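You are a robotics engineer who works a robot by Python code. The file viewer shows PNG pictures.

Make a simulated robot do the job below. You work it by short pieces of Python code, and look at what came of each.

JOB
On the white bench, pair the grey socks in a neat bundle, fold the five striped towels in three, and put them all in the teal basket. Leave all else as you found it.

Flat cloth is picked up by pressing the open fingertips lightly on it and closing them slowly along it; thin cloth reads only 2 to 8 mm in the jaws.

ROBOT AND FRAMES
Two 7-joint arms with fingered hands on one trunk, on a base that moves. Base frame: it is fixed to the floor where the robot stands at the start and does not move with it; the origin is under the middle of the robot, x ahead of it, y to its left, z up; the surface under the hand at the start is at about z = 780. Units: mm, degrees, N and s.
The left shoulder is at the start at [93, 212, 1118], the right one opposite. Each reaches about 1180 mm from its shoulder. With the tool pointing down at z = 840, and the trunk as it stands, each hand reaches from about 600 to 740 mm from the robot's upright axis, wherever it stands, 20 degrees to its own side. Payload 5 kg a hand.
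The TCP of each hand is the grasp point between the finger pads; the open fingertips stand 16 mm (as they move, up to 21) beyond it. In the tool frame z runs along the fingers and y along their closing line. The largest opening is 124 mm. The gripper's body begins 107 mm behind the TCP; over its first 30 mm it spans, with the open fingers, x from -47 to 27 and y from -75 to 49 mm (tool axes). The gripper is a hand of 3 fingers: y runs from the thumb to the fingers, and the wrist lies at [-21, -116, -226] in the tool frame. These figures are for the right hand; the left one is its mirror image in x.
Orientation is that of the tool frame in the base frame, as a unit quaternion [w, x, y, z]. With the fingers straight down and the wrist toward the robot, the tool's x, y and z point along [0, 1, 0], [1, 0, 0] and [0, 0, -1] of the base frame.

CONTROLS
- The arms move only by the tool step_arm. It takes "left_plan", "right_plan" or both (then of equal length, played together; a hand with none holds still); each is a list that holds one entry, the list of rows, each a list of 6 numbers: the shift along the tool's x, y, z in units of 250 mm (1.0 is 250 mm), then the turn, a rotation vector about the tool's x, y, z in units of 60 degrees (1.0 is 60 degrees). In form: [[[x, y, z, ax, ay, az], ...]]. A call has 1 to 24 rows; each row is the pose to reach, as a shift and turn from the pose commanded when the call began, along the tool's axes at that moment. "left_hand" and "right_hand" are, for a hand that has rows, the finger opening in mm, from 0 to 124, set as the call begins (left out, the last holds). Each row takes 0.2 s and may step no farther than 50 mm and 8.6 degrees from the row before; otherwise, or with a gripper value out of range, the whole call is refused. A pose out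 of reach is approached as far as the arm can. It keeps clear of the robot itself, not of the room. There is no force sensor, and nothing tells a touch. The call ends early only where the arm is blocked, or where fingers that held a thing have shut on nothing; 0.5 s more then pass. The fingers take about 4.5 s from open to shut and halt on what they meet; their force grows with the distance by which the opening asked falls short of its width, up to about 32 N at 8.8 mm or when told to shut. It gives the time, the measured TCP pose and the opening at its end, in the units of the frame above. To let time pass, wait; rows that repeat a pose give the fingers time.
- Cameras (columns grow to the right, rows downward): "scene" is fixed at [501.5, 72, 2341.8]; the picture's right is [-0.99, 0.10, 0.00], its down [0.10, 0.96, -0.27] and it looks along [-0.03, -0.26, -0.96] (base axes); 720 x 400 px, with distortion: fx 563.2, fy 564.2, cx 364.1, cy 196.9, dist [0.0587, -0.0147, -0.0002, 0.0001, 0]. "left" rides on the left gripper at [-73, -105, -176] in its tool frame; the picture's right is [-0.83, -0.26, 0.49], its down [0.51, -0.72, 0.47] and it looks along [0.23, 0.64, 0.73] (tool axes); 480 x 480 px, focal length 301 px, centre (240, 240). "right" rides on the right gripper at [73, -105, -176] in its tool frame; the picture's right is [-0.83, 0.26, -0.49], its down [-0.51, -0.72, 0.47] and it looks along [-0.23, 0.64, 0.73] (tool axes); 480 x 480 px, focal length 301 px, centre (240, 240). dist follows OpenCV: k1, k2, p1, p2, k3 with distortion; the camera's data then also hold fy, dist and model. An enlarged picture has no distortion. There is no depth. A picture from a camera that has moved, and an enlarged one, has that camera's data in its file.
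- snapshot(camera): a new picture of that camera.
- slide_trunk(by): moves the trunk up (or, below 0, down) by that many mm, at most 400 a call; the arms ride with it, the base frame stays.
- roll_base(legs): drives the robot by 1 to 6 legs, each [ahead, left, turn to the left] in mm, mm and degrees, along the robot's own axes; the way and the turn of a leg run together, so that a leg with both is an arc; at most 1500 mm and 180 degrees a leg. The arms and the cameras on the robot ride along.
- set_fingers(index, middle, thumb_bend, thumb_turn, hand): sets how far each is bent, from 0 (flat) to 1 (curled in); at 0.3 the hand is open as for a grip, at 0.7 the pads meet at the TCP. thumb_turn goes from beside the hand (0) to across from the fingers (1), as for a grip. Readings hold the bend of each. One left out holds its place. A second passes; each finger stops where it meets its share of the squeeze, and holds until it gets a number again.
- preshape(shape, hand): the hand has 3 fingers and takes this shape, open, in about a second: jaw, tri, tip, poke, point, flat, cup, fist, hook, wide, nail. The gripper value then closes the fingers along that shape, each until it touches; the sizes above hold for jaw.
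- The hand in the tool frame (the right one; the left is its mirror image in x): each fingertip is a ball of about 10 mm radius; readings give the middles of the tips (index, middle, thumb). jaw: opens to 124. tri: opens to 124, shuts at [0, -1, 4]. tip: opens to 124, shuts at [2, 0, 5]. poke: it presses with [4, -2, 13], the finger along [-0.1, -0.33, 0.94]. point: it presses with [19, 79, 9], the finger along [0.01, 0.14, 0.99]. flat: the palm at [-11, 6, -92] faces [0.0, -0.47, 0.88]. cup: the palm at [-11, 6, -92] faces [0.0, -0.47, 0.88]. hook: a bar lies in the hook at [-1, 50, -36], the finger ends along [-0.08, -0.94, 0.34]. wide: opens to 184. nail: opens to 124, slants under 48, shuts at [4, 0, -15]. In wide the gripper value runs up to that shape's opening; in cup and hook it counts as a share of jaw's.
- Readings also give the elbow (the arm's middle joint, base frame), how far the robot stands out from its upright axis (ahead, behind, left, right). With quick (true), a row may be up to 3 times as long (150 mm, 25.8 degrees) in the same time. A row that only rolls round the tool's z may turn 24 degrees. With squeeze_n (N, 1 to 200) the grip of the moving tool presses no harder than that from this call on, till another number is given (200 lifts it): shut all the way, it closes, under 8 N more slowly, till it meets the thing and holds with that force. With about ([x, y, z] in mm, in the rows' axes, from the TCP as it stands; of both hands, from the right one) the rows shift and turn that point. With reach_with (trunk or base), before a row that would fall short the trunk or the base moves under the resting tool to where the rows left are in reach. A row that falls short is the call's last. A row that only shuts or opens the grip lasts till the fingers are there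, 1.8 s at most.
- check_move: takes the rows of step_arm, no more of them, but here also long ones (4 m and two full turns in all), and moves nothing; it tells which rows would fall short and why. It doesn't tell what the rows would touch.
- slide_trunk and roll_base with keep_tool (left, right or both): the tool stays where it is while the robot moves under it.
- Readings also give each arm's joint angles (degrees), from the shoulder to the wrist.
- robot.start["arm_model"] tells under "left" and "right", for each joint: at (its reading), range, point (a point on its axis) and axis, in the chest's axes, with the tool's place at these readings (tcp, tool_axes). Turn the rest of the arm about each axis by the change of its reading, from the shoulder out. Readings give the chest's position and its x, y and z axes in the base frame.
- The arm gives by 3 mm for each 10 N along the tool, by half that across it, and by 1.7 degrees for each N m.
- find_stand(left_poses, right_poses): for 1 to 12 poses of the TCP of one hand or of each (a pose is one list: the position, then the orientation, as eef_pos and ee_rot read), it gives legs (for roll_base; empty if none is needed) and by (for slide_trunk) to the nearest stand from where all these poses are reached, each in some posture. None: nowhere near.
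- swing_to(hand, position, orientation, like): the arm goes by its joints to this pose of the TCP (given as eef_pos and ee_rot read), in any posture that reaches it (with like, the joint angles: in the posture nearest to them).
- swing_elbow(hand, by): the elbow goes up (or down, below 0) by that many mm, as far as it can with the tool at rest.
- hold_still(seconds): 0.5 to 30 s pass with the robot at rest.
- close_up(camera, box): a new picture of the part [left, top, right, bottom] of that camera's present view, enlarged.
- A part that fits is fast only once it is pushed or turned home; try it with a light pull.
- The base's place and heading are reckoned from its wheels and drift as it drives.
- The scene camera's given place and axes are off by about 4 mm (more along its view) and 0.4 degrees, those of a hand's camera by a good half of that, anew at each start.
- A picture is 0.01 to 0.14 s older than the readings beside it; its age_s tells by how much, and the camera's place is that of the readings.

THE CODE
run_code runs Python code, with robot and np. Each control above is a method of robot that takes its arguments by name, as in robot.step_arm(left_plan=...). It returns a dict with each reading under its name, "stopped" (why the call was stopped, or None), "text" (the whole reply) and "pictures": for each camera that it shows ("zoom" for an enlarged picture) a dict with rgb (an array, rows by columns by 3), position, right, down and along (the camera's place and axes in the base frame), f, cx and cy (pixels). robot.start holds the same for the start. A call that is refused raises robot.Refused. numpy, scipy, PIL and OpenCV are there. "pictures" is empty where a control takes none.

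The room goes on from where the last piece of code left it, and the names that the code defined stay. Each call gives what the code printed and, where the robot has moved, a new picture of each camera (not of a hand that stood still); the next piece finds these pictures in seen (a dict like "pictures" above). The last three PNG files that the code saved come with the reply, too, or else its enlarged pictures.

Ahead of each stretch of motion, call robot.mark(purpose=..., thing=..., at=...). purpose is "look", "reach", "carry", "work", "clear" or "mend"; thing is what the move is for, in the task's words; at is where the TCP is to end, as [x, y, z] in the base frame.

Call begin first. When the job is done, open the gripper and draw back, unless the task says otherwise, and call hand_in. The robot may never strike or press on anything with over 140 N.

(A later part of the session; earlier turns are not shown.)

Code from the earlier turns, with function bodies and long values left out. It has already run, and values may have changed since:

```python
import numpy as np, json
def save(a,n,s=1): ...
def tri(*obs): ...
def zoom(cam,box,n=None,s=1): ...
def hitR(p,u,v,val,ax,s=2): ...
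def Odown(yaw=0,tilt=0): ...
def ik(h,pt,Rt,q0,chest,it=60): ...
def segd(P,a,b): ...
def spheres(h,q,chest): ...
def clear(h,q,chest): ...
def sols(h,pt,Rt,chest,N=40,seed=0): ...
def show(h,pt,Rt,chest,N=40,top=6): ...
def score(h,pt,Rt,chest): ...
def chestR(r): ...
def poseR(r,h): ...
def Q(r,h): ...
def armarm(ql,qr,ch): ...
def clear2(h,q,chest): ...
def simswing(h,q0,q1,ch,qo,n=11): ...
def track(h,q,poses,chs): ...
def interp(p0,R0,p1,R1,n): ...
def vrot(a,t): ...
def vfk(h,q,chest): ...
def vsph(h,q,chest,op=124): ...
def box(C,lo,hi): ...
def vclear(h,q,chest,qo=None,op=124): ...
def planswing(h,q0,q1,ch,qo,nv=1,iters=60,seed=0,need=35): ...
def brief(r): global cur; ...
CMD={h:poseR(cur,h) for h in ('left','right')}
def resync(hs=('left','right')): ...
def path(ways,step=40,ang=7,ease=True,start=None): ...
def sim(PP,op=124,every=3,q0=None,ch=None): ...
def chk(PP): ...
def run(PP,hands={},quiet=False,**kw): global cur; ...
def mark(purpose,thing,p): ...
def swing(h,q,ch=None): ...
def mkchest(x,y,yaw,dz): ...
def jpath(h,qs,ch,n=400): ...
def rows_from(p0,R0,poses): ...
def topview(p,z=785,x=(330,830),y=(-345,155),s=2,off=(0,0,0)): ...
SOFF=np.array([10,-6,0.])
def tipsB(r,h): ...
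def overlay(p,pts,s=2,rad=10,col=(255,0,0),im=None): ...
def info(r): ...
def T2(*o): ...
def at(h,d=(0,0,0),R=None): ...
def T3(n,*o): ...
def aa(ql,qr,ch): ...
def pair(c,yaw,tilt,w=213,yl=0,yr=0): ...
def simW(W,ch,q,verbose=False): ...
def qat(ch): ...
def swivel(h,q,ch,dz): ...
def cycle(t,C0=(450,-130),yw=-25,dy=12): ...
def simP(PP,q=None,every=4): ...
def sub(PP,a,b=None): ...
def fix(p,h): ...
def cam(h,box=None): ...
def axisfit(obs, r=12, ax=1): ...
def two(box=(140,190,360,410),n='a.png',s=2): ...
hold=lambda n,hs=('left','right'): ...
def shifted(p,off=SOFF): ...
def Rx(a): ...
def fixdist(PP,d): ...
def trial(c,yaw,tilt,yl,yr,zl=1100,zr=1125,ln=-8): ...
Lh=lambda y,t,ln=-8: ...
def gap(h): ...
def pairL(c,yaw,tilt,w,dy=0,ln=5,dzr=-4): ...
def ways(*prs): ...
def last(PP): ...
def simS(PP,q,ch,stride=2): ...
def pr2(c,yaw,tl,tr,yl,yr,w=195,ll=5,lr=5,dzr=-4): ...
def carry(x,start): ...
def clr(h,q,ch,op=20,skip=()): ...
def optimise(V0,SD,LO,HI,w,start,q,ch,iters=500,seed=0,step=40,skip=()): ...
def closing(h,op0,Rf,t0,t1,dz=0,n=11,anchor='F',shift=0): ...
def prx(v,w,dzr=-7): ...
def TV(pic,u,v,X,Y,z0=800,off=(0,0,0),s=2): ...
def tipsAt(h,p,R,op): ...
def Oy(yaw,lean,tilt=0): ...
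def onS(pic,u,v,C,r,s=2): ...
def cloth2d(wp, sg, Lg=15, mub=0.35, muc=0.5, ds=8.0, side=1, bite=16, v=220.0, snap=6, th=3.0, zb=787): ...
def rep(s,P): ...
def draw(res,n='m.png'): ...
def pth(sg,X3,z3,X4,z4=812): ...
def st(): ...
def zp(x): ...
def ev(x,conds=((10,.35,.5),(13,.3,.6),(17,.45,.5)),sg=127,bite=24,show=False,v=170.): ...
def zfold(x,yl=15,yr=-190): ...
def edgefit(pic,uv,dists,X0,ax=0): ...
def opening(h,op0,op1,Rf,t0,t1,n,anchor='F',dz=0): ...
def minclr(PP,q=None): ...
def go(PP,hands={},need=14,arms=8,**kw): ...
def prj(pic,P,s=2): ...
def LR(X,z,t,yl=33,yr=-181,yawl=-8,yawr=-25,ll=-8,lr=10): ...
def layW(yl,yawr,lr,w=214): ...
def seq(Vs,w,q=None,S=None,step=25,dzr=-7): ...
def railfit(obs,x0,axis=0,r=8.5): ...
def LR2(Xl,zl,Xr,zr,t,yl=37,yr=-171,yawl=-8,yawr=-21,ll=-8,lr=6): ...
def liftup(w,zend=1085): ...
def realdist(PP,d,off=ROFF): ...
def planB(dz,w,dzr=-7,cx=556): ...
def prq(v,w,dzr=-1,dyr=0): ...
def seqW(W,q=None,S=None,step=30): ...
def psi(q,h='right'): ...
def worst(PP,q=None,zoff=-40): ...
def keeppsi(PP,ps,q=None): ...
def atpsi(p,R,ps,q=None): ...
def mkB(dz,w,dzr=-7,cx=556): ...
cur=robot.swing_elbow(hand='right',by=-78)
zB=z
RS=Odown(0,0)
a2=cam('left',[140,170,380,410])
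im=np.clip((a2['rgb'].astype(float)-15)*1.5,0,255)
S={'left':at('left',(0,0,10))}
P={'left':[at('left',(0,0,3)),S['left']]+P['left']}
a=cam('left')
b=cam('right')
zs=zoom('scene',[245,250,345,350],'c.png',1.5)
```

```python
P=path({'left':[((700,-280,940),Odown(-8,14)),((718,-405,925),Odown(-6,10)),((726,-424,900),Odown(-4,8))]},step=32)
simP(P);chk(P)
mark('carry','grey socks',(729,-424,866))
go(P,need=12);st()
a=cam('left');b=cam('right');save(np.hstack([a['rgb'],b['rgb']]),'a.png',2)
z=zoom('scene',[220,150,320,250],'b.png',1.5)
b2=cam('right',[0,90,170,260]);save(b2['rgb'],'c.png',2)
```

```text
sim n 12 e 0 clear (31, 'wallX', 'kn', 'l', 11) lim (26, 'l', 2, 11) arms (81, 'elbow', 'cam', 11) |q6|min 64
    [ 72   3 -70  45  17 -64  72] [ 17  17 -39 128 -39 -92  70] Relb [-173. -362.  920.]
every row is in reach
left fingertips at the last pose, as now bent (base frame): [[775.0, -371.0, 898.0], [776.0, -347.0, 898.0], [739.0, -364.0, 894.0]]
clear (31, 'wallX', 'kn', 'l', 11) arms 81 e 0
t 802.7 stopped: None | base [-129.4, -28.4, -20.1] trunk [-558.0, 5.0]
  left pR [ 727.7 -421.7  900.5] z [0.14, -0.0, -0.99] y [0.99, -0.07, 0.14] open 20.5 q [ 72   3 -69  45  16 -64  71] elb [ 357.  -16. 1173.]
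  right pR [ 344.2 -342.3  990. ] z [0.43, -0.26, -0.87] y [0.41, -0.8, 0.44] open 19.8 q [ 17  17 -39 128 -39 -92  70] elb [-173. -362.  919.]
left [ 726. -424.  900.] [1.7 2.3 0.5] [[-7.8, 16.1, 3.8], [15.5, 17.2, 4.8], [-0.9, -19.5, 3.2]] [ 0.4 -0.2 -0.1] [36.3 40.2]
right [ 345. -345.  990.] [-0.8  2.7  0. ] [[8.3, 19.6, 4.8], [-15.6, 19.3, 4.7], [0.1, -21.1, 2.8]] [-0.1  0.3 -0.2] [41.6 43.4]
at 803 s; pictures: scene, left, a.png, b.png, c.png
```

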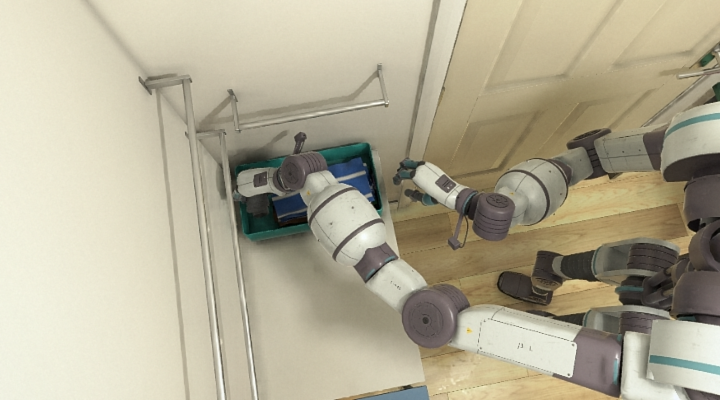

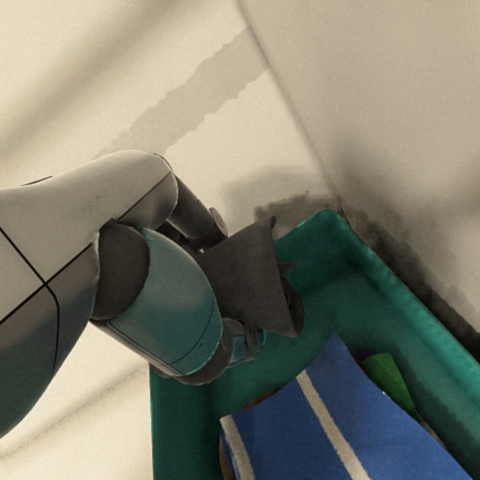

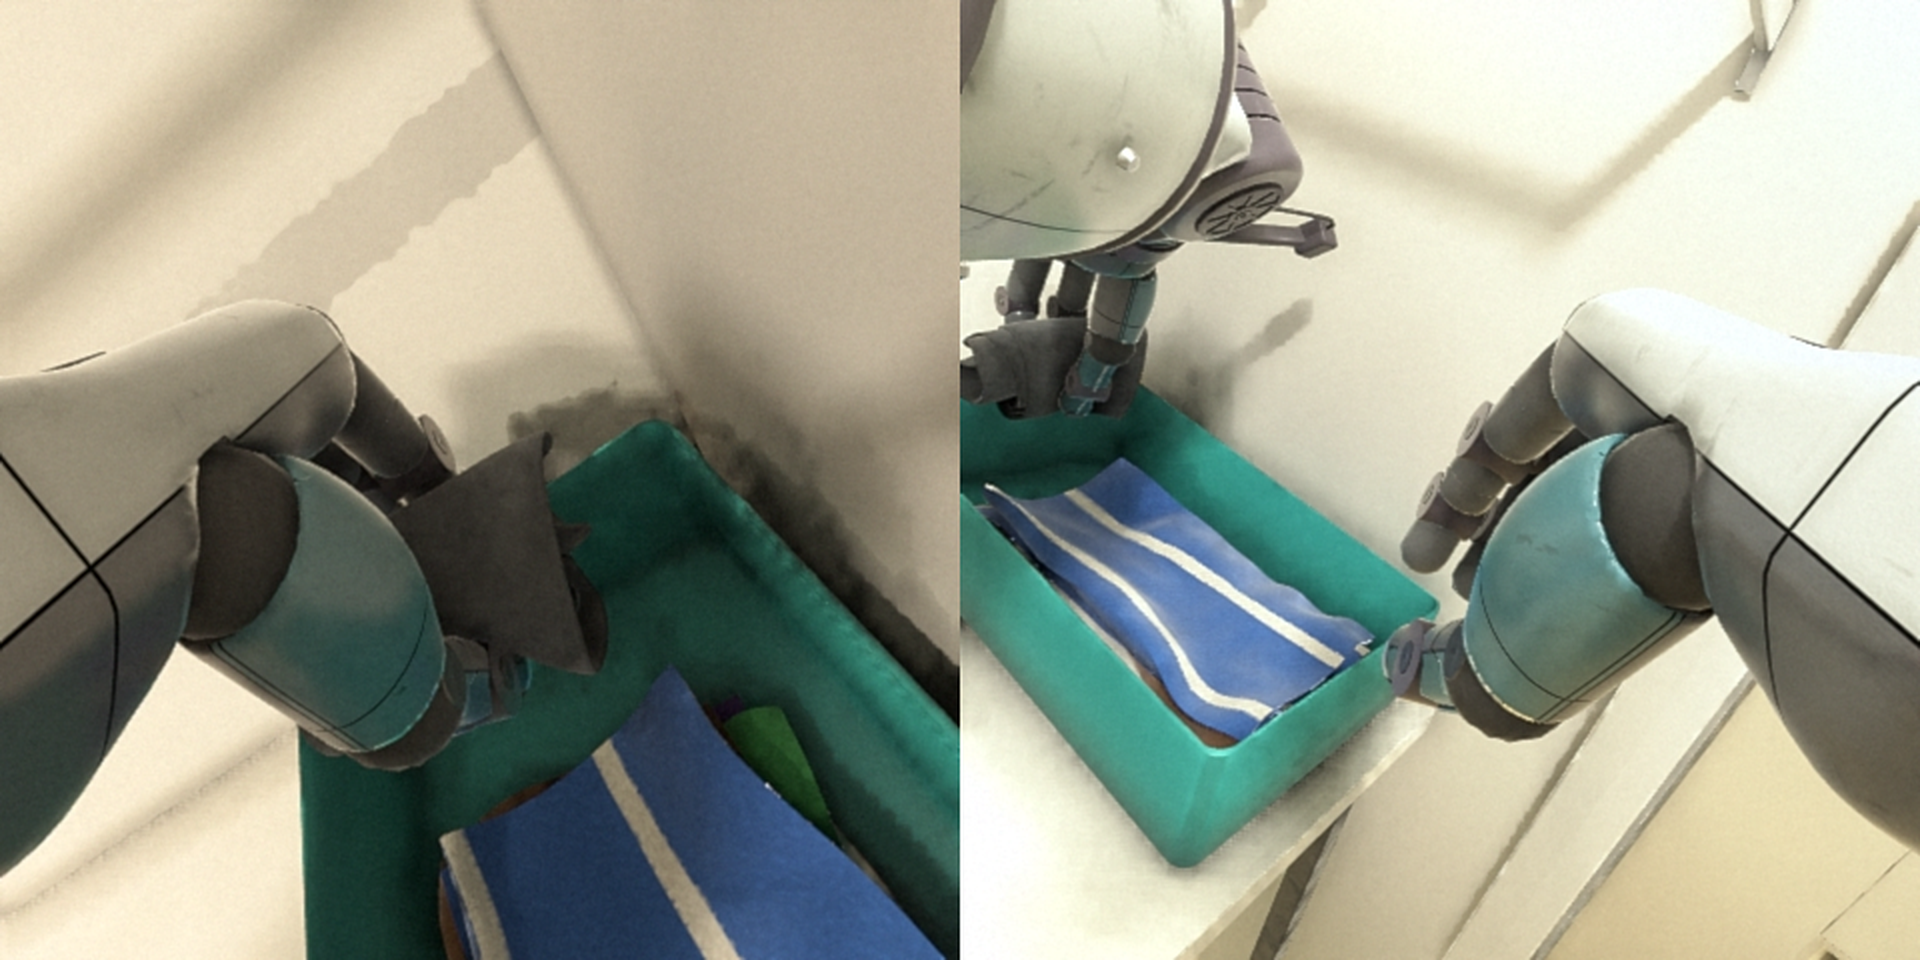

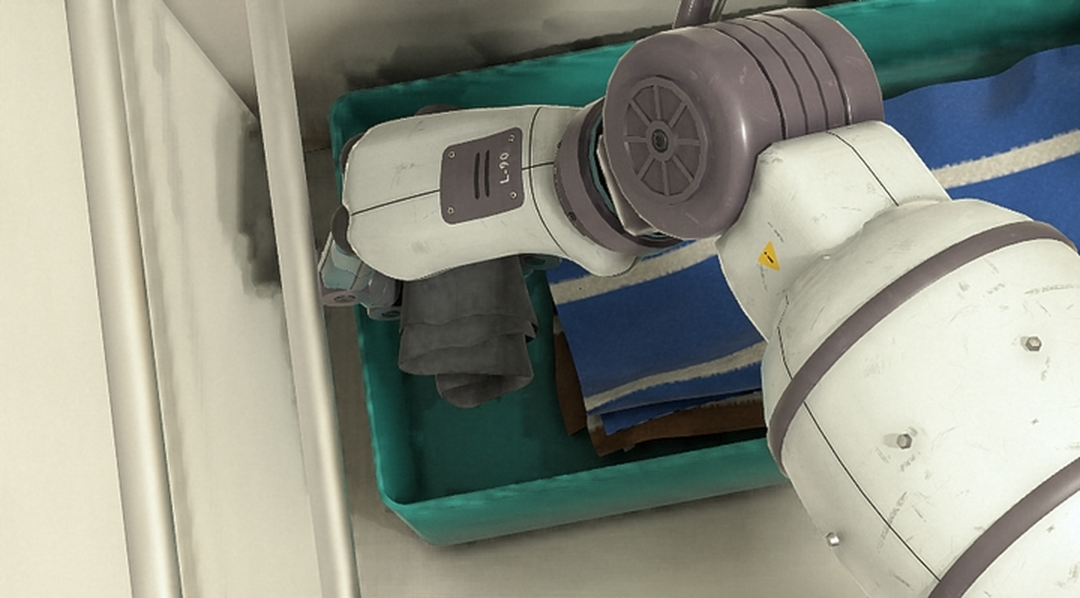

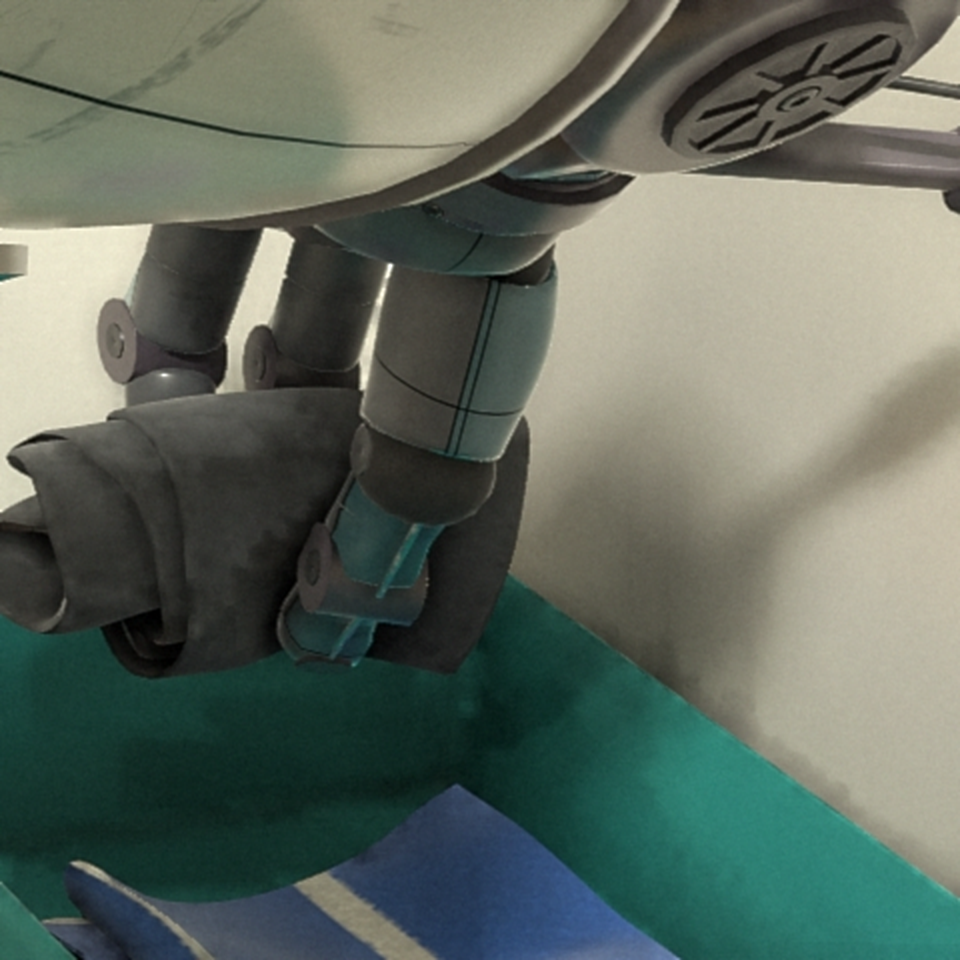

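```python
for nm,(u,v),zz in [('rim corner',(650,422),876),('rim far',(555,485),876),('blue corner',(670,667),846),('blue s55',(602,745),843),('blue fold',(445,835),858),('brown',(520,795),832),('floor corner',(690,545),790),('floor',(610,595),790)]:
    print(nm,np.round(hitR(a,u,v,zz,2)))
print('tri blue corner');X_,e=tri((a,335,333.5),(z,553/1.5,0)) if False else (None,None)
for nm,(u,v),zz in [('rim in',(362,330),876),('rim in',(385,495),876),('mid tip',(385,312),900),('knuckle',(322,295),945),('blue s55',(553,293),843),('blue fold',(587,405),858),('brown',(555,330),832),('brown',(567,432),832),('roll far',(400,350),920),('roll near',(535,335),910),('roll end',(475,406),905)]:
    print('scene',nm,np.round(hitR(z,u,v,zz,2,1.5)+SOFF))
pL,RL_=poseR(cur,'left');print(np.round(np.array(cur['left_fingertips'])@RL_.T+pL))
```

```text
rim corner [ 782. -512.  876.]
rim far [ 782. -464.  876.]
blue corner [ 701. -465.  846.]
blue s55 [ 690. -429.  843.]
blue fold [ 683. -366.  858.]
brown [ 693. -387.  832.]
floor corner [ 779. -499.  790.]
floor [ 779. -451.  790.]
tri blue corner
scene rim in [ 775. -406.  876.]
scene rim in [ 774. -329.  876.]
scene mid tip [ 760. -405.  900.]
scene knuckle [ 778. -404.  945.]
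scene blue s55 [ 692. -418.  843.]
scene blue fold [ 682. -359.  858.]
scene brown [ 695. -403.  832.]
scene brown [ 696. -354.  832.]
scene roll far [ 752. -381.  920.]
scene roll near [ 695. -380.  910.]
scene roll end [ 725. -355.  905.]
[[ 744. -431.  899.]
 [ 746. -407.  898.]
 [ 709. -421.  895.]]
at 803 s; pictures: none, as the robot has not moved
```

```python
RP=Odown(-2,2)
P=path({'left':[((730.5,-424,860),RP)]},step=12)
mark('carry','grey socks',(730.5,-424,860))
go(P,need=-30,quiet=True);st()
p0=CMD['left'][0]
rows=[(p0+[-21*f,0,4*min(1,f*3)],Odown(-2,2-2*f)) for f in np.linspace(0,1,11)[1:]]
mark('clear','grey socks',rows[-1][0])
go({'left':rows},{'left':75},need=-30);st()
a=cam('left');b2=cam('right',[0,110,170,280]);save(np.hstack([a['rgb'],b2['rgb']]),'a.png',2)
z=zoom('scene',[220,150,320,250],'b.png',1.5)
```

```text
clear (20, 'wallX', 'kn', 'l', 5) arms 38 e 0
left [ 730.5 -424.   860. ] [ 0.7  2.3 -0.2] [[-7.8, 16.1, 3.8], [15.6, 16.8, 4.1], [-0.9, -19.5, 3.2]] [ 0.4 -0.2 -0.3] [36.3 39.9]
right [ 345. -345.  990.] [-1.1  2.7 -0.1] [[8.3, 19.6, 4.8], [-15.6, 19.3, 4.7], [0.1, -21.1, 2.8]] [-0.1  0.3 -0.3] [41.6 43.4]
clear (22, 'wallX', 'kn', 'l', 0) arms 47 e 0
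t 806.8 stopped: None | base [-129.4, -28.4, -20.1] trunk [-558.0, 5.0]
  left pR [ 711.5 -421.6  863.3] z [0.01, 0.01, -1.0] y [1.0, -0.03, 0.01] open 74.4 q [ 74   1 -75  37  29 -62  70] elb [ 353.  -40. 1188.]
  right pR [ 343.9 -342.5  989.8] z [0.43, -0.26, -0.87] y [0.41, -0.8, 0.44] open 19.8 q [ 17  17 -39 128 -39 -92  70] elb [-173. -362.  919.]
left [ 709.5 -424.   864. ] [ 2.   2.4 -0.7] [[-7.3, 47.1, 5.3], [14.7, 46.5, 4.6], [-0.3, -48.1, 2.7]] [ 0.3 -0.3  0. ] [95.5 95.8]
right [ 345. -345.  990.] [-1.1  2.5 -0.2] [[8.3, 19.6, 4.8], [-15.6, 19.3, 4.7], [0.1, -21.1, 2.8]] [-0.1  0.3 -0.3] [41.6 43.4]
at 807 s; pictures: scene, left, a.png, b.png
```

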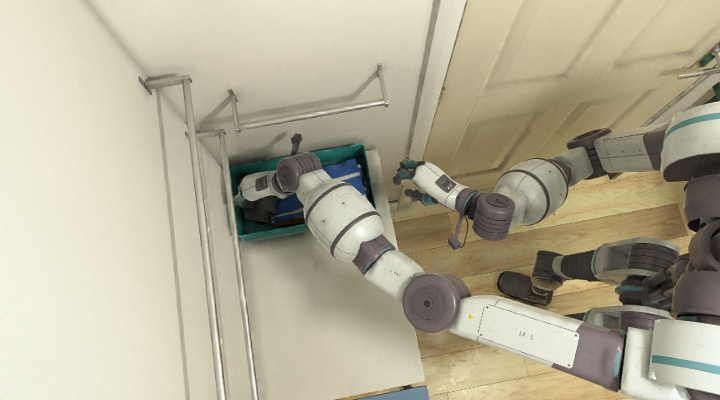

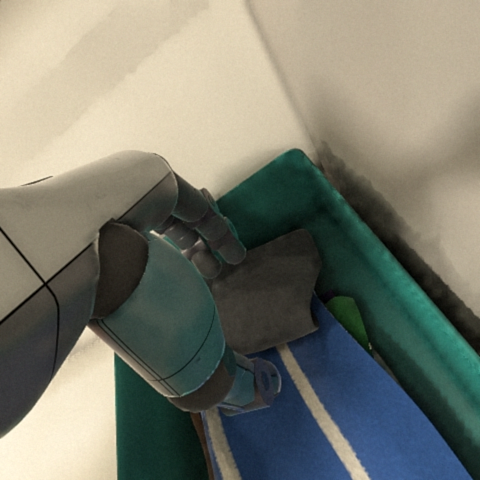

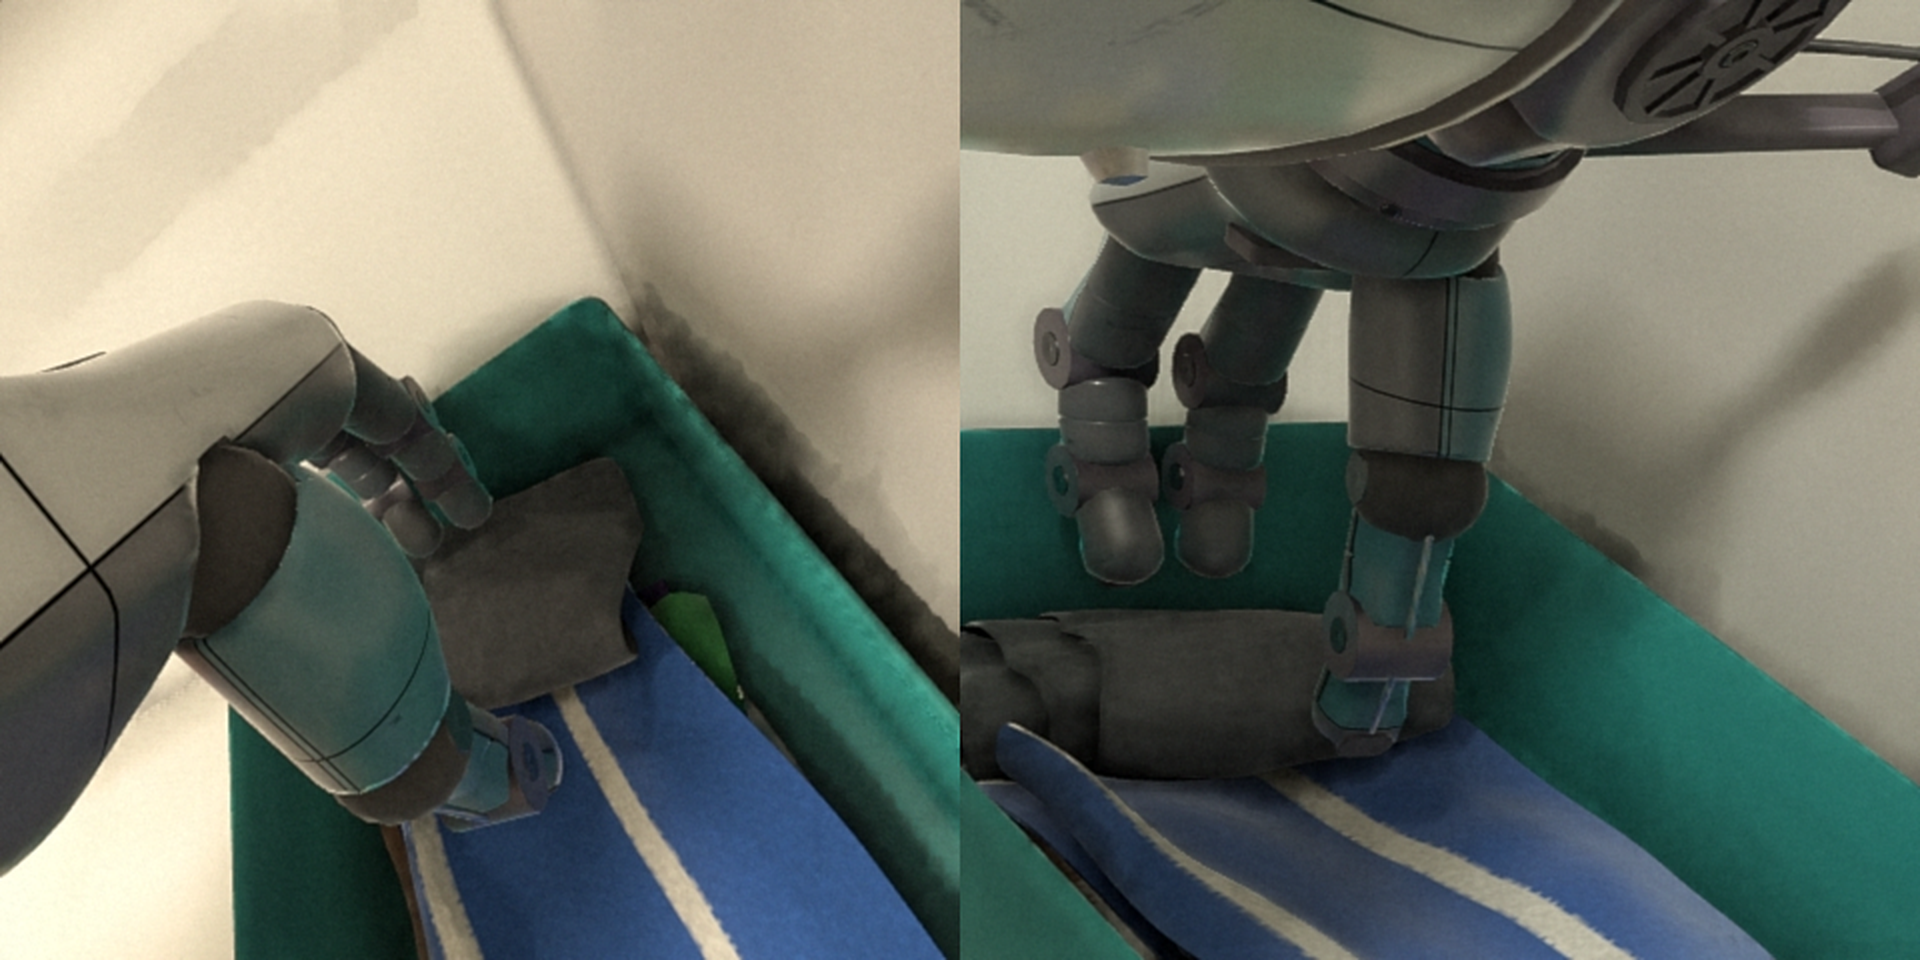

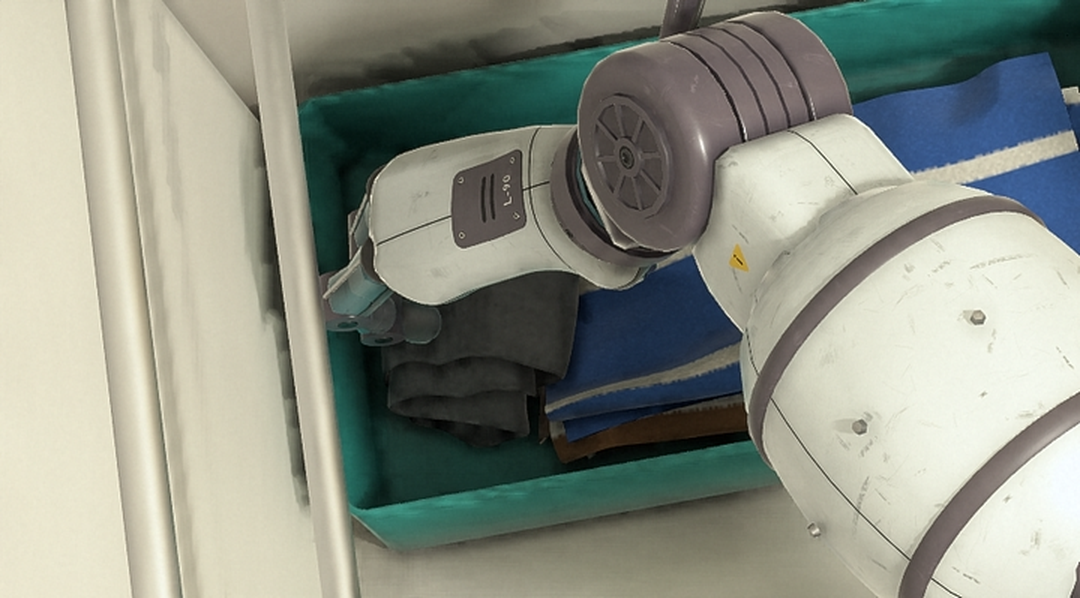

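```python
P=path({'left':[((702,-423,890),Odown(-3,3)),((675,-385,955),Odown(-18,12)),((630,-320,990),Odown(-38,18))]},step=26)
simP(P)
mark('clear','grey socks',P['left'][-1][0])
go(P,need=10);st()
a=cam('left');b2=cam('right',[0,150,250,400]);save(np.hstack([a['rgb'],b2['rgb']]),'a.png',2)
z=zoom('scene',[215,135,395,250],'b.png',1.5)
z2=zoom('scene',[222,158,302,238]);save(np.clip((z2['rgb'].astype(float)-15)*1.8,0,255),'c.png',1.5)
```

```text
sim n 10 e 0 clear (28, 'wallY', 'cam', 'l', 0) lim (25, 'l', 2, 0) arms (73, 'elbow', 'cam', 0) |q6|min 52
    [ 73  35 -80  94  23 -52  63] [ 17  17 -39 128 -39 -92  70] Relb [-173. -362.  920.]
clear (28, 'wallY', 'cam', 'l', 0) arms 73 e 0
t 809.2 stopped: None | base [-129.4, -28.4, -20.1] trunk [-558.0, 5.0]
  left pR [ 630.7 -318.3  990.3] z [0.25, -0.19, -0.95] y [0.75, -0.58, 0.31] open 74.4 q [ 73  36 -80  94  23 -52  63] elb [ 408.  241. 1207.]
  right pR [ 344.  -342.3  989.8] z [0.43, -0.26, -0.87] y [0.41, -0.8, 0.44] open 19.8 q [ 17  17 -39 129 -39 -92  70] elb [-173. -362.  919.]
left [ 630. -320.  990.] [0.7 1.7 0.3] [[-7.3, 47.1, 5.3], [14.7, 46.5, 4.6], [-0.3, -48.1, 2.7]] [ 0.1 -0.2  0.1] [95.5 95.8]
right [ 345. -345.  990.] [-1.   2.7 -0.2] [[8.3, 19.6, 4.8], [-15.6, 19.3, 4.7], [0.1, -21.1, 2.8]] [ 0.   0.4 -0.1] [41.6 43.4]
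at 809 s; pictures: scene, left, a.png, b.png, c.png
```

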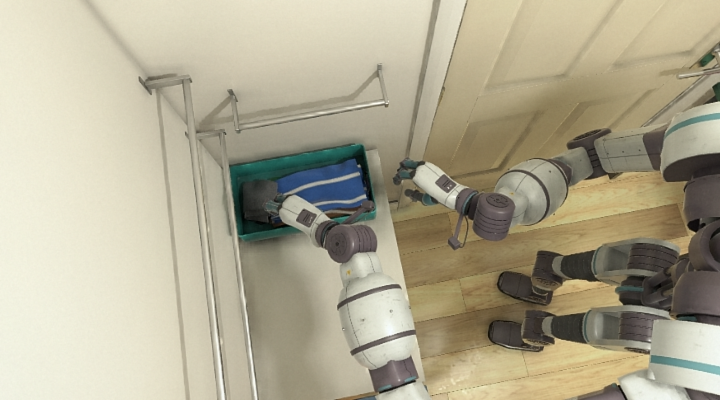

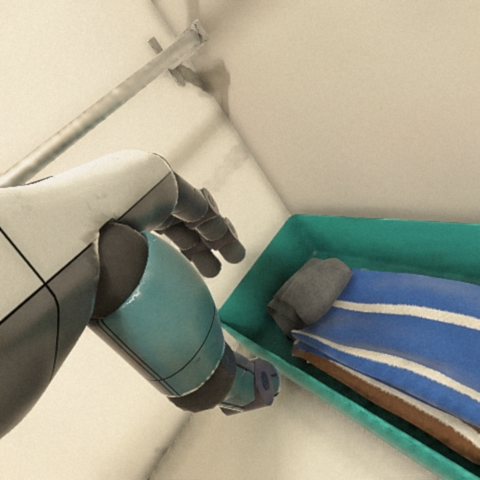

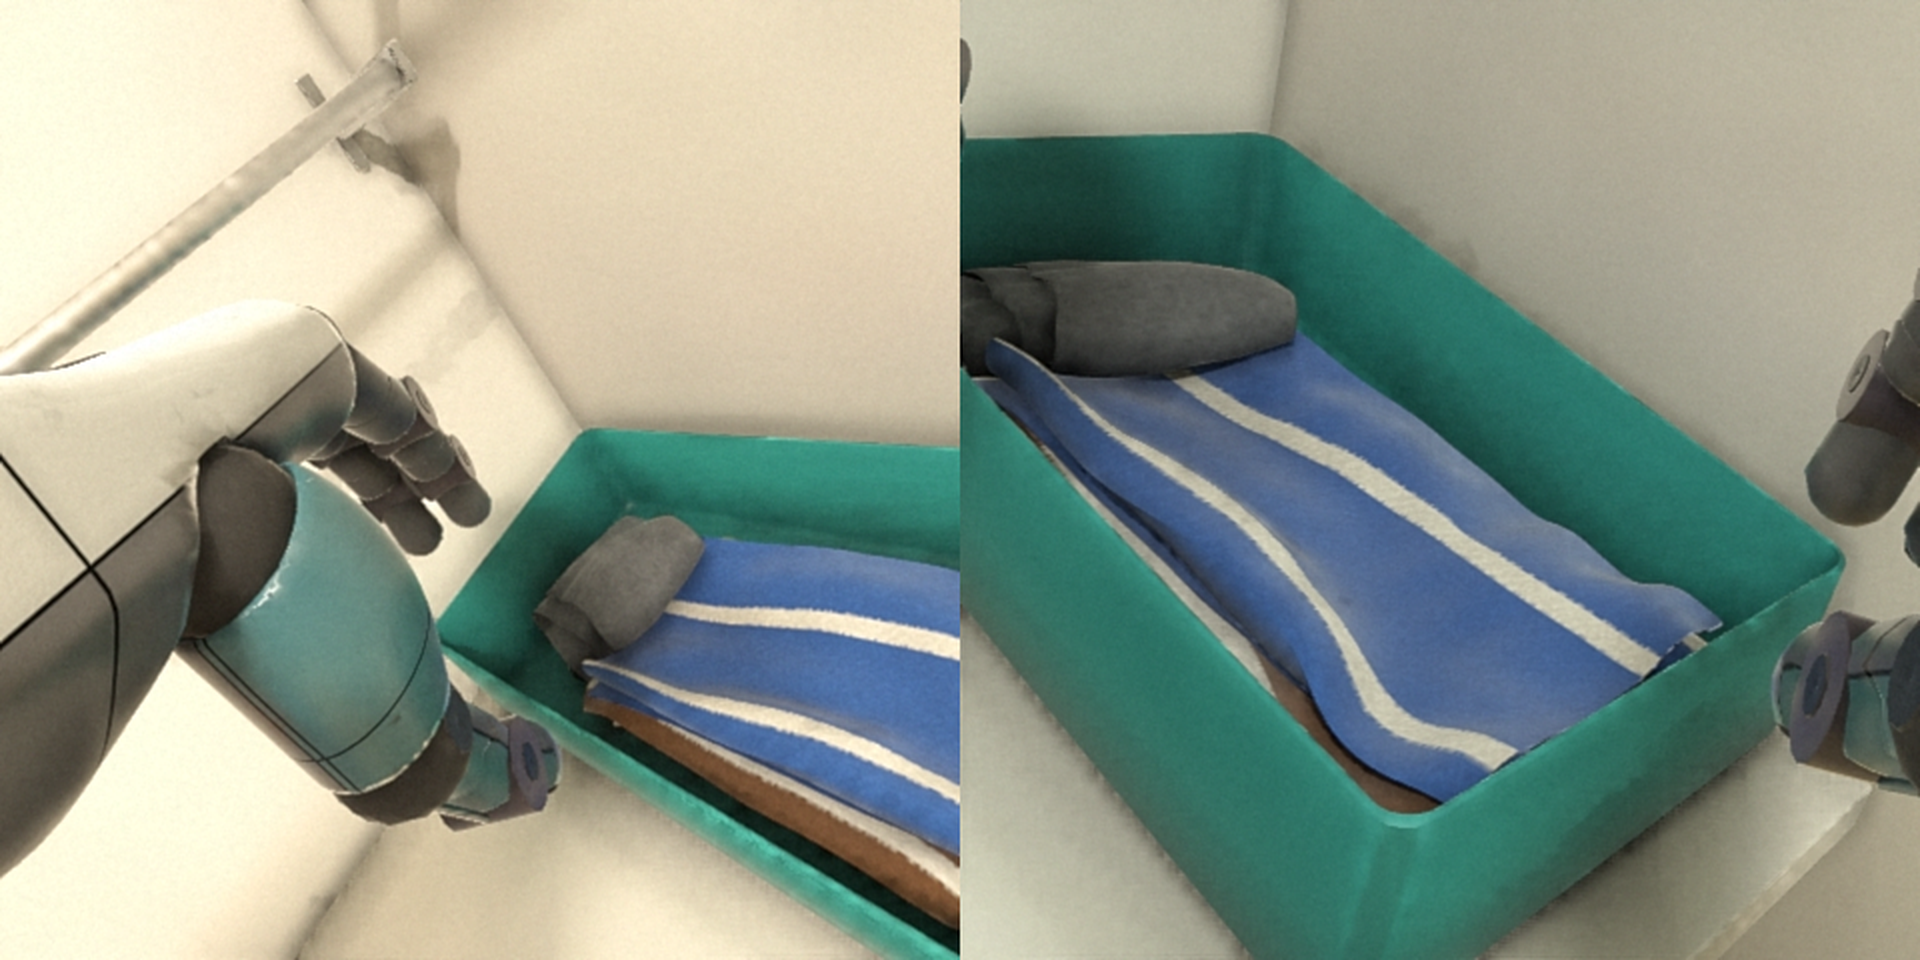

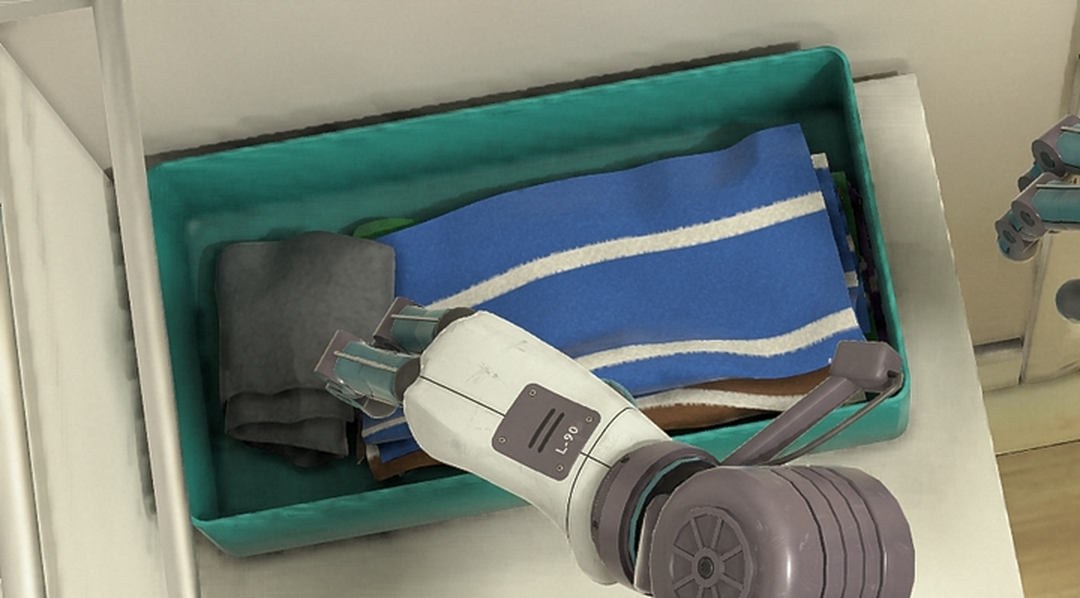

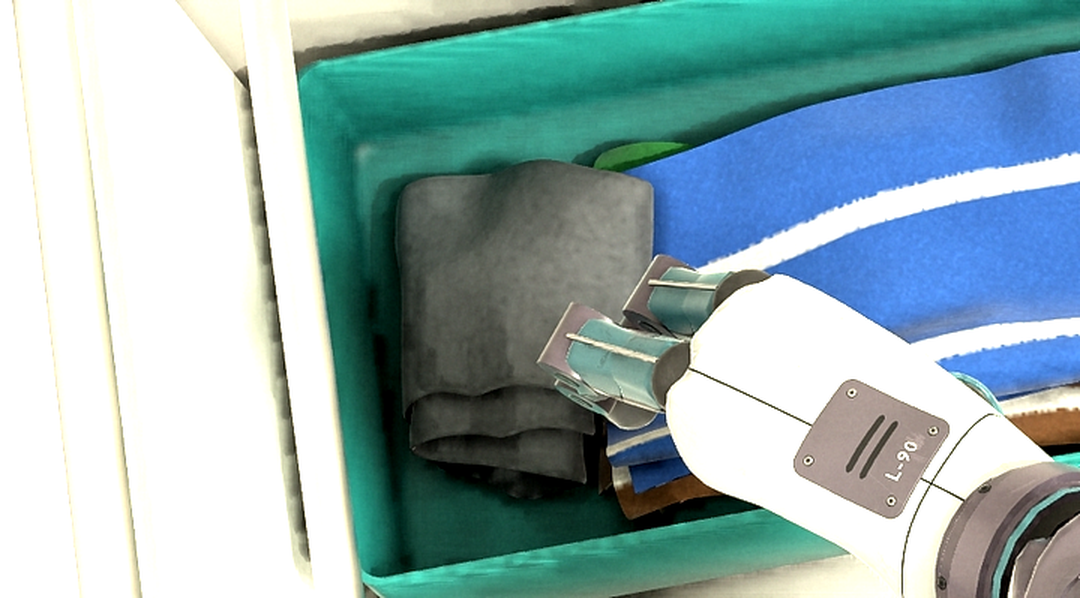

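```python
P=path({'left':[((560,-215,1015),Odown(-36,22)),((500,-110,1030),Odown(-32,25))]},step=34)
simP(P)
mark('clear','teal basket',P['left'][-1][0])
go(P,need=25);st()
s1=robot.snapshot(camera='scene')['pictures']['scene'];s0=robot.start['pictures']['scene']
save(np.vstack([s0['rgb'],s1['rgb']]),'a.png',1.6)
z=zoom('scene',[215,135,395,250],'b.png',1.5)
a=cam('left');b=cam('right');save(np.hstack([a['rgb'],b['rgb']]),'c.png',2)
for nm,(u,v),zz in [('rim far-far',(150,168),876),('rim far-near',(195,520),876),('rim near-far',(845,50),876),('sock',(220,245),830),('sock',(395,245),855),('sock',(228,430),825),('sock',(345,455),830)]:
    print(nm,np.round(hitR(z,u,v,zz,2,1.5)+SOFF))
for nm,(u,v) in [('before far-far',(178,200)),('before far-near',(212,487)),('before near-far',(750,98))]:
    print(nm,np.round(hitR(zB,u,v,876,2,1.5)+SOFF))
```

```text
sim n 10 e 0 clear (87, 'railL', 'h3', 'l', 0) lim (13, 'l', 4, 9) arms (40, 'cam', 'cam', 6) |q6|min 52
    [ 62  62 -77 131   5 -62  79] [ 17  17 -39 129 -39 -92  70] Relb [-173. -362.  919.]
clear (87, 'railL', 'h3', 'l', 0) arms 40 e 0
t 811.7 stopped: None | base [-129.4, -28.4, -20.1] trunk [-558.0, 5.0]
  left pR [ 501.1 -107.6 1030.1] z [0.36, -0.22, -0.91] y [0.77, -0.48, 0.42] open 74.4 q [ 62  63 -77 131   5 -61  78] elb [ 322.  457. 1233.]
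  right pR [ 344.1 -342.6  989.8] z [0.43, -0.26, -0.87] y [0.41, -0.8, 0.44] open 19.8 q [ 17  17 -39 128 -39 -92  70] elb [-173. -362.  919.]
left [ 500. -110. 1030.] [1.1 2.4 0.1] [[-7.3, 47.1, 5.3], [14.7, 46.5, 4.6], [-0.3, -48.1, 2.7]] [ 0.1 -0.2 -0.2] [95.5 95.8]
right [ 345. -345.  990.] [-0.9  2.4 -0.2] [[8.3, 19.6, 4.8], [-15.6, 19.3, 4.7], [0.1, -21.1, 2.8]] [ 0.1  0.4 -0.2] [41.6 43.4]
rim far-far [ 789. -517.  876.]
rim far-near [ 789. -326.  876.]
rim near-far [ 418. -517.  876.]
sock [ 766. -484.  830.]
sock [ 671. -459.  855.]
sock [ 775. -383.  825.]
sock [ 715. -357.  830.]
before far-far [ 775. -516.  876.]
before far-near [ 776. -326.  876.]
before near-far [ 403. -519.  876.]
at 812 s; pictures: scene, left, a.png, b.png, c.png
```

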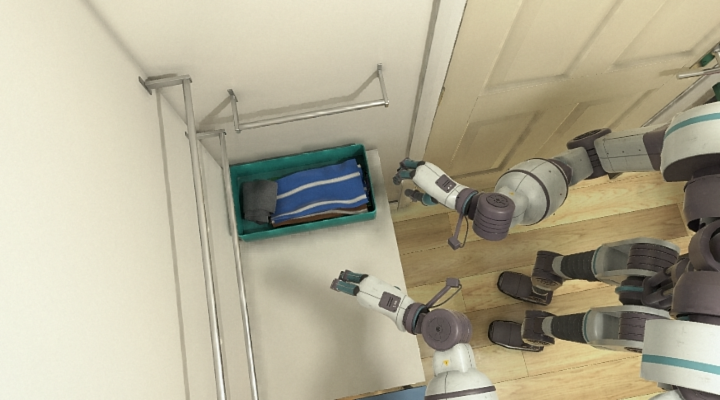

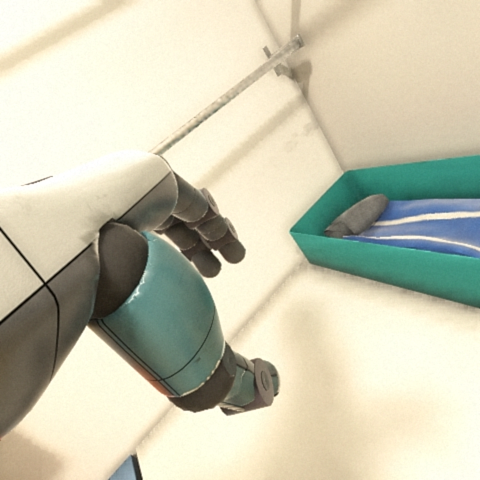

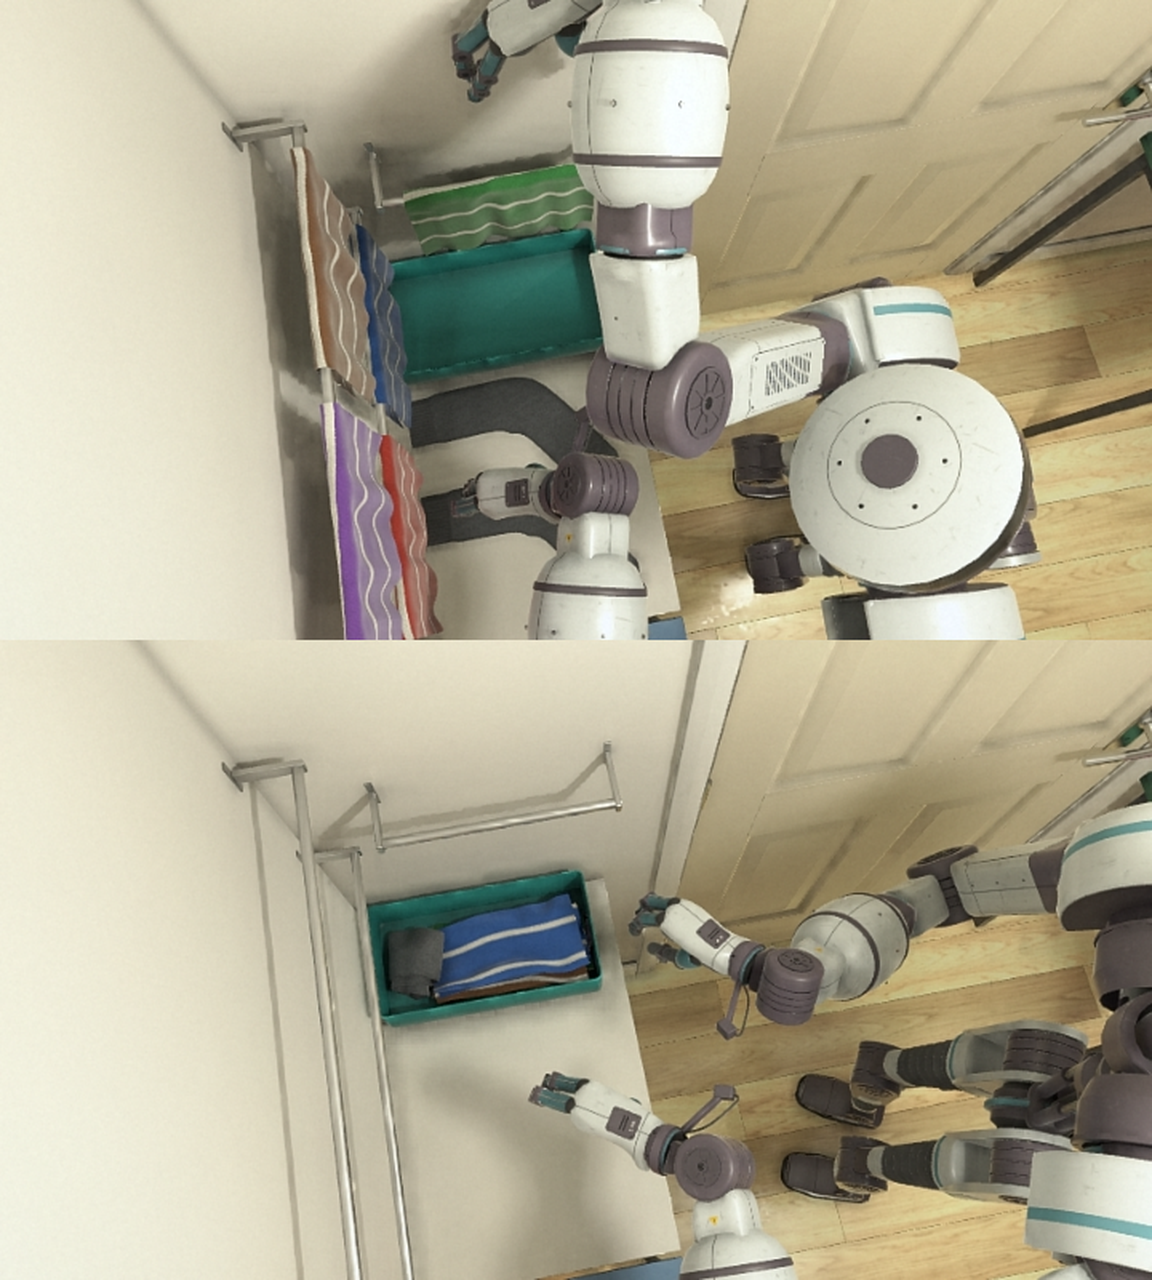

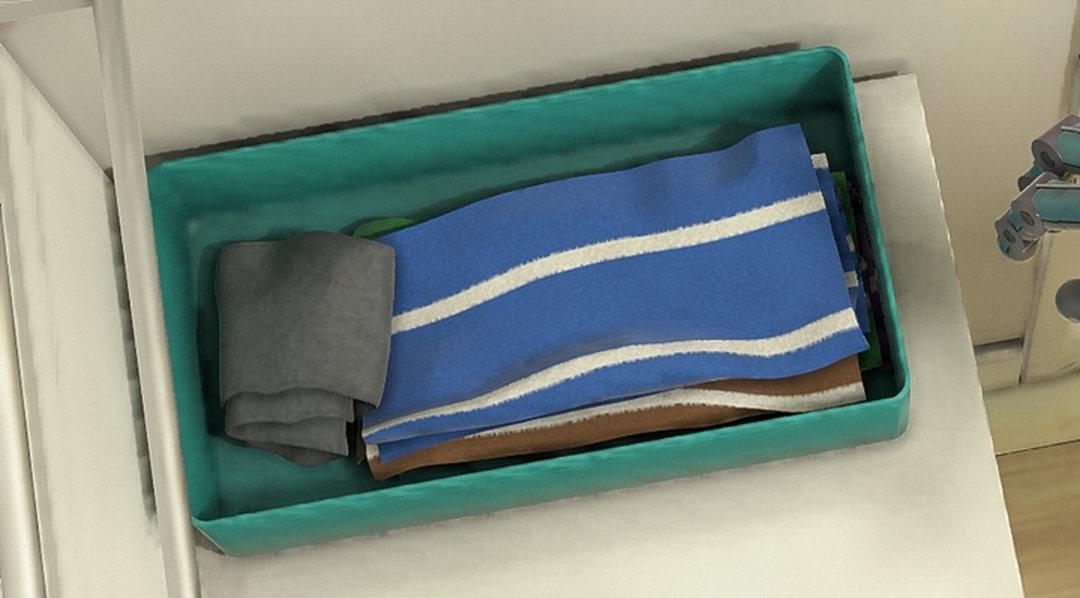

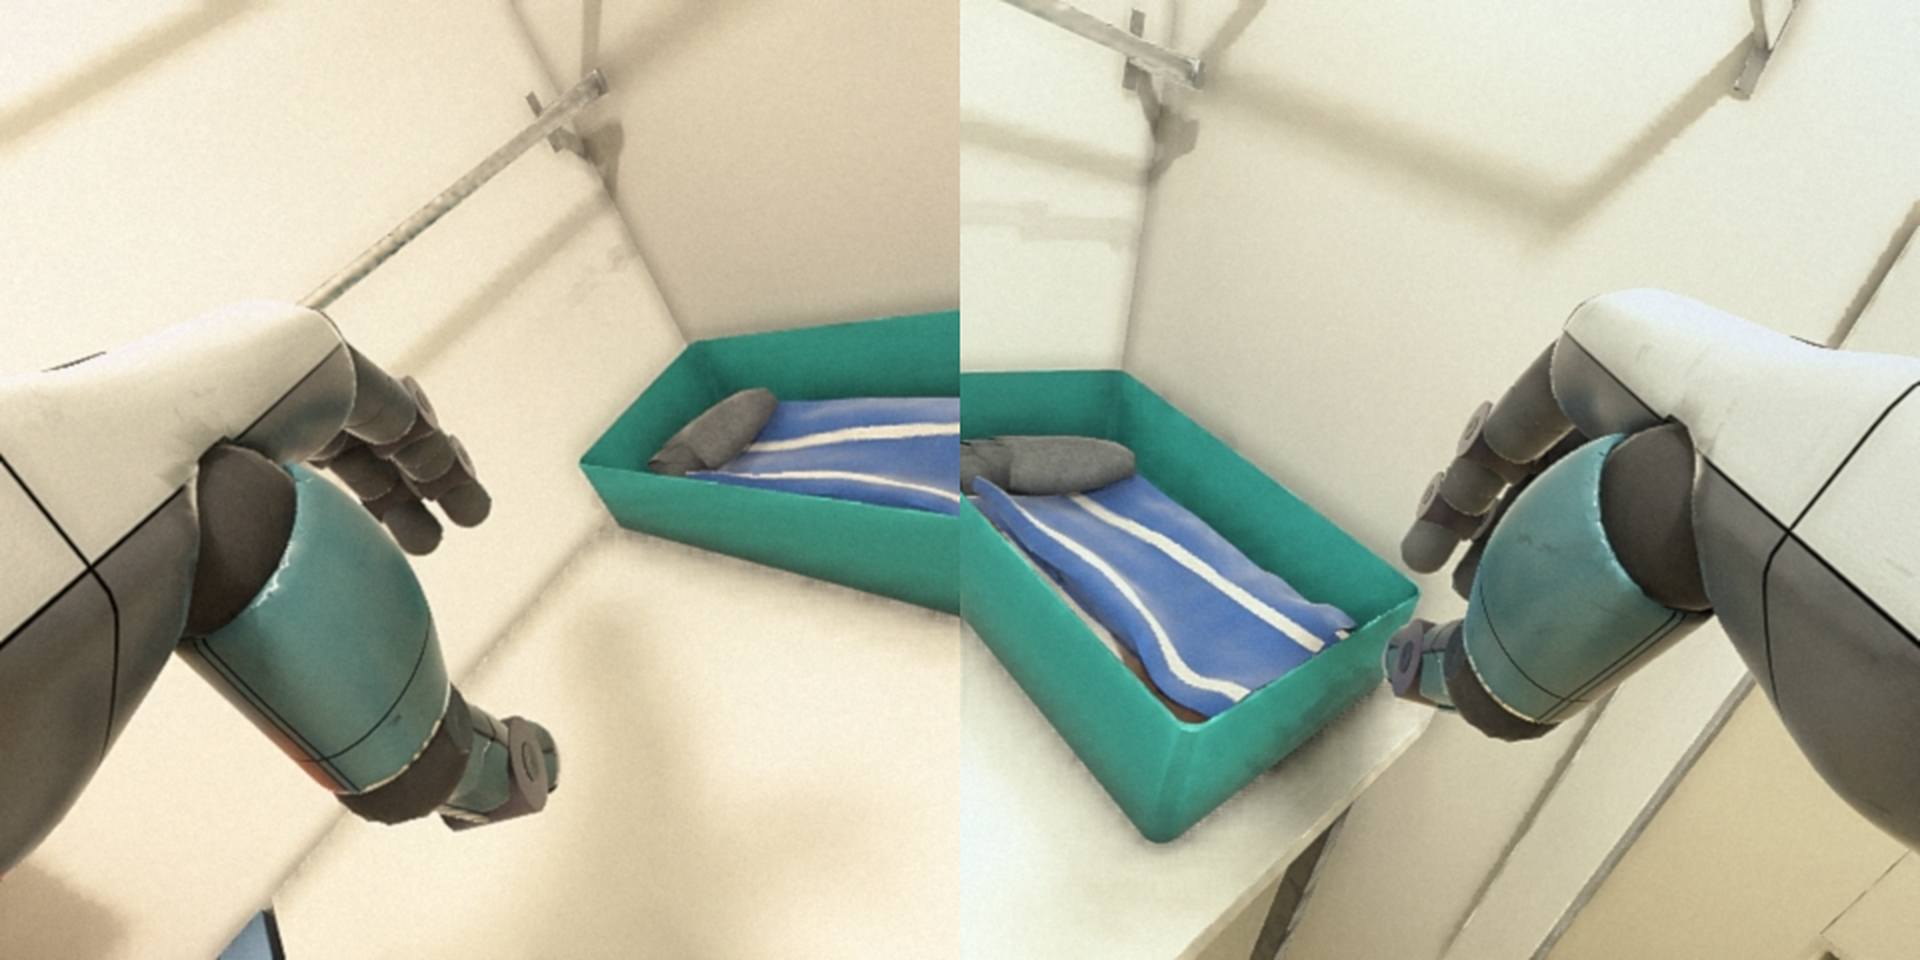

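Request:
hand_in()

```text
Handed in.
```

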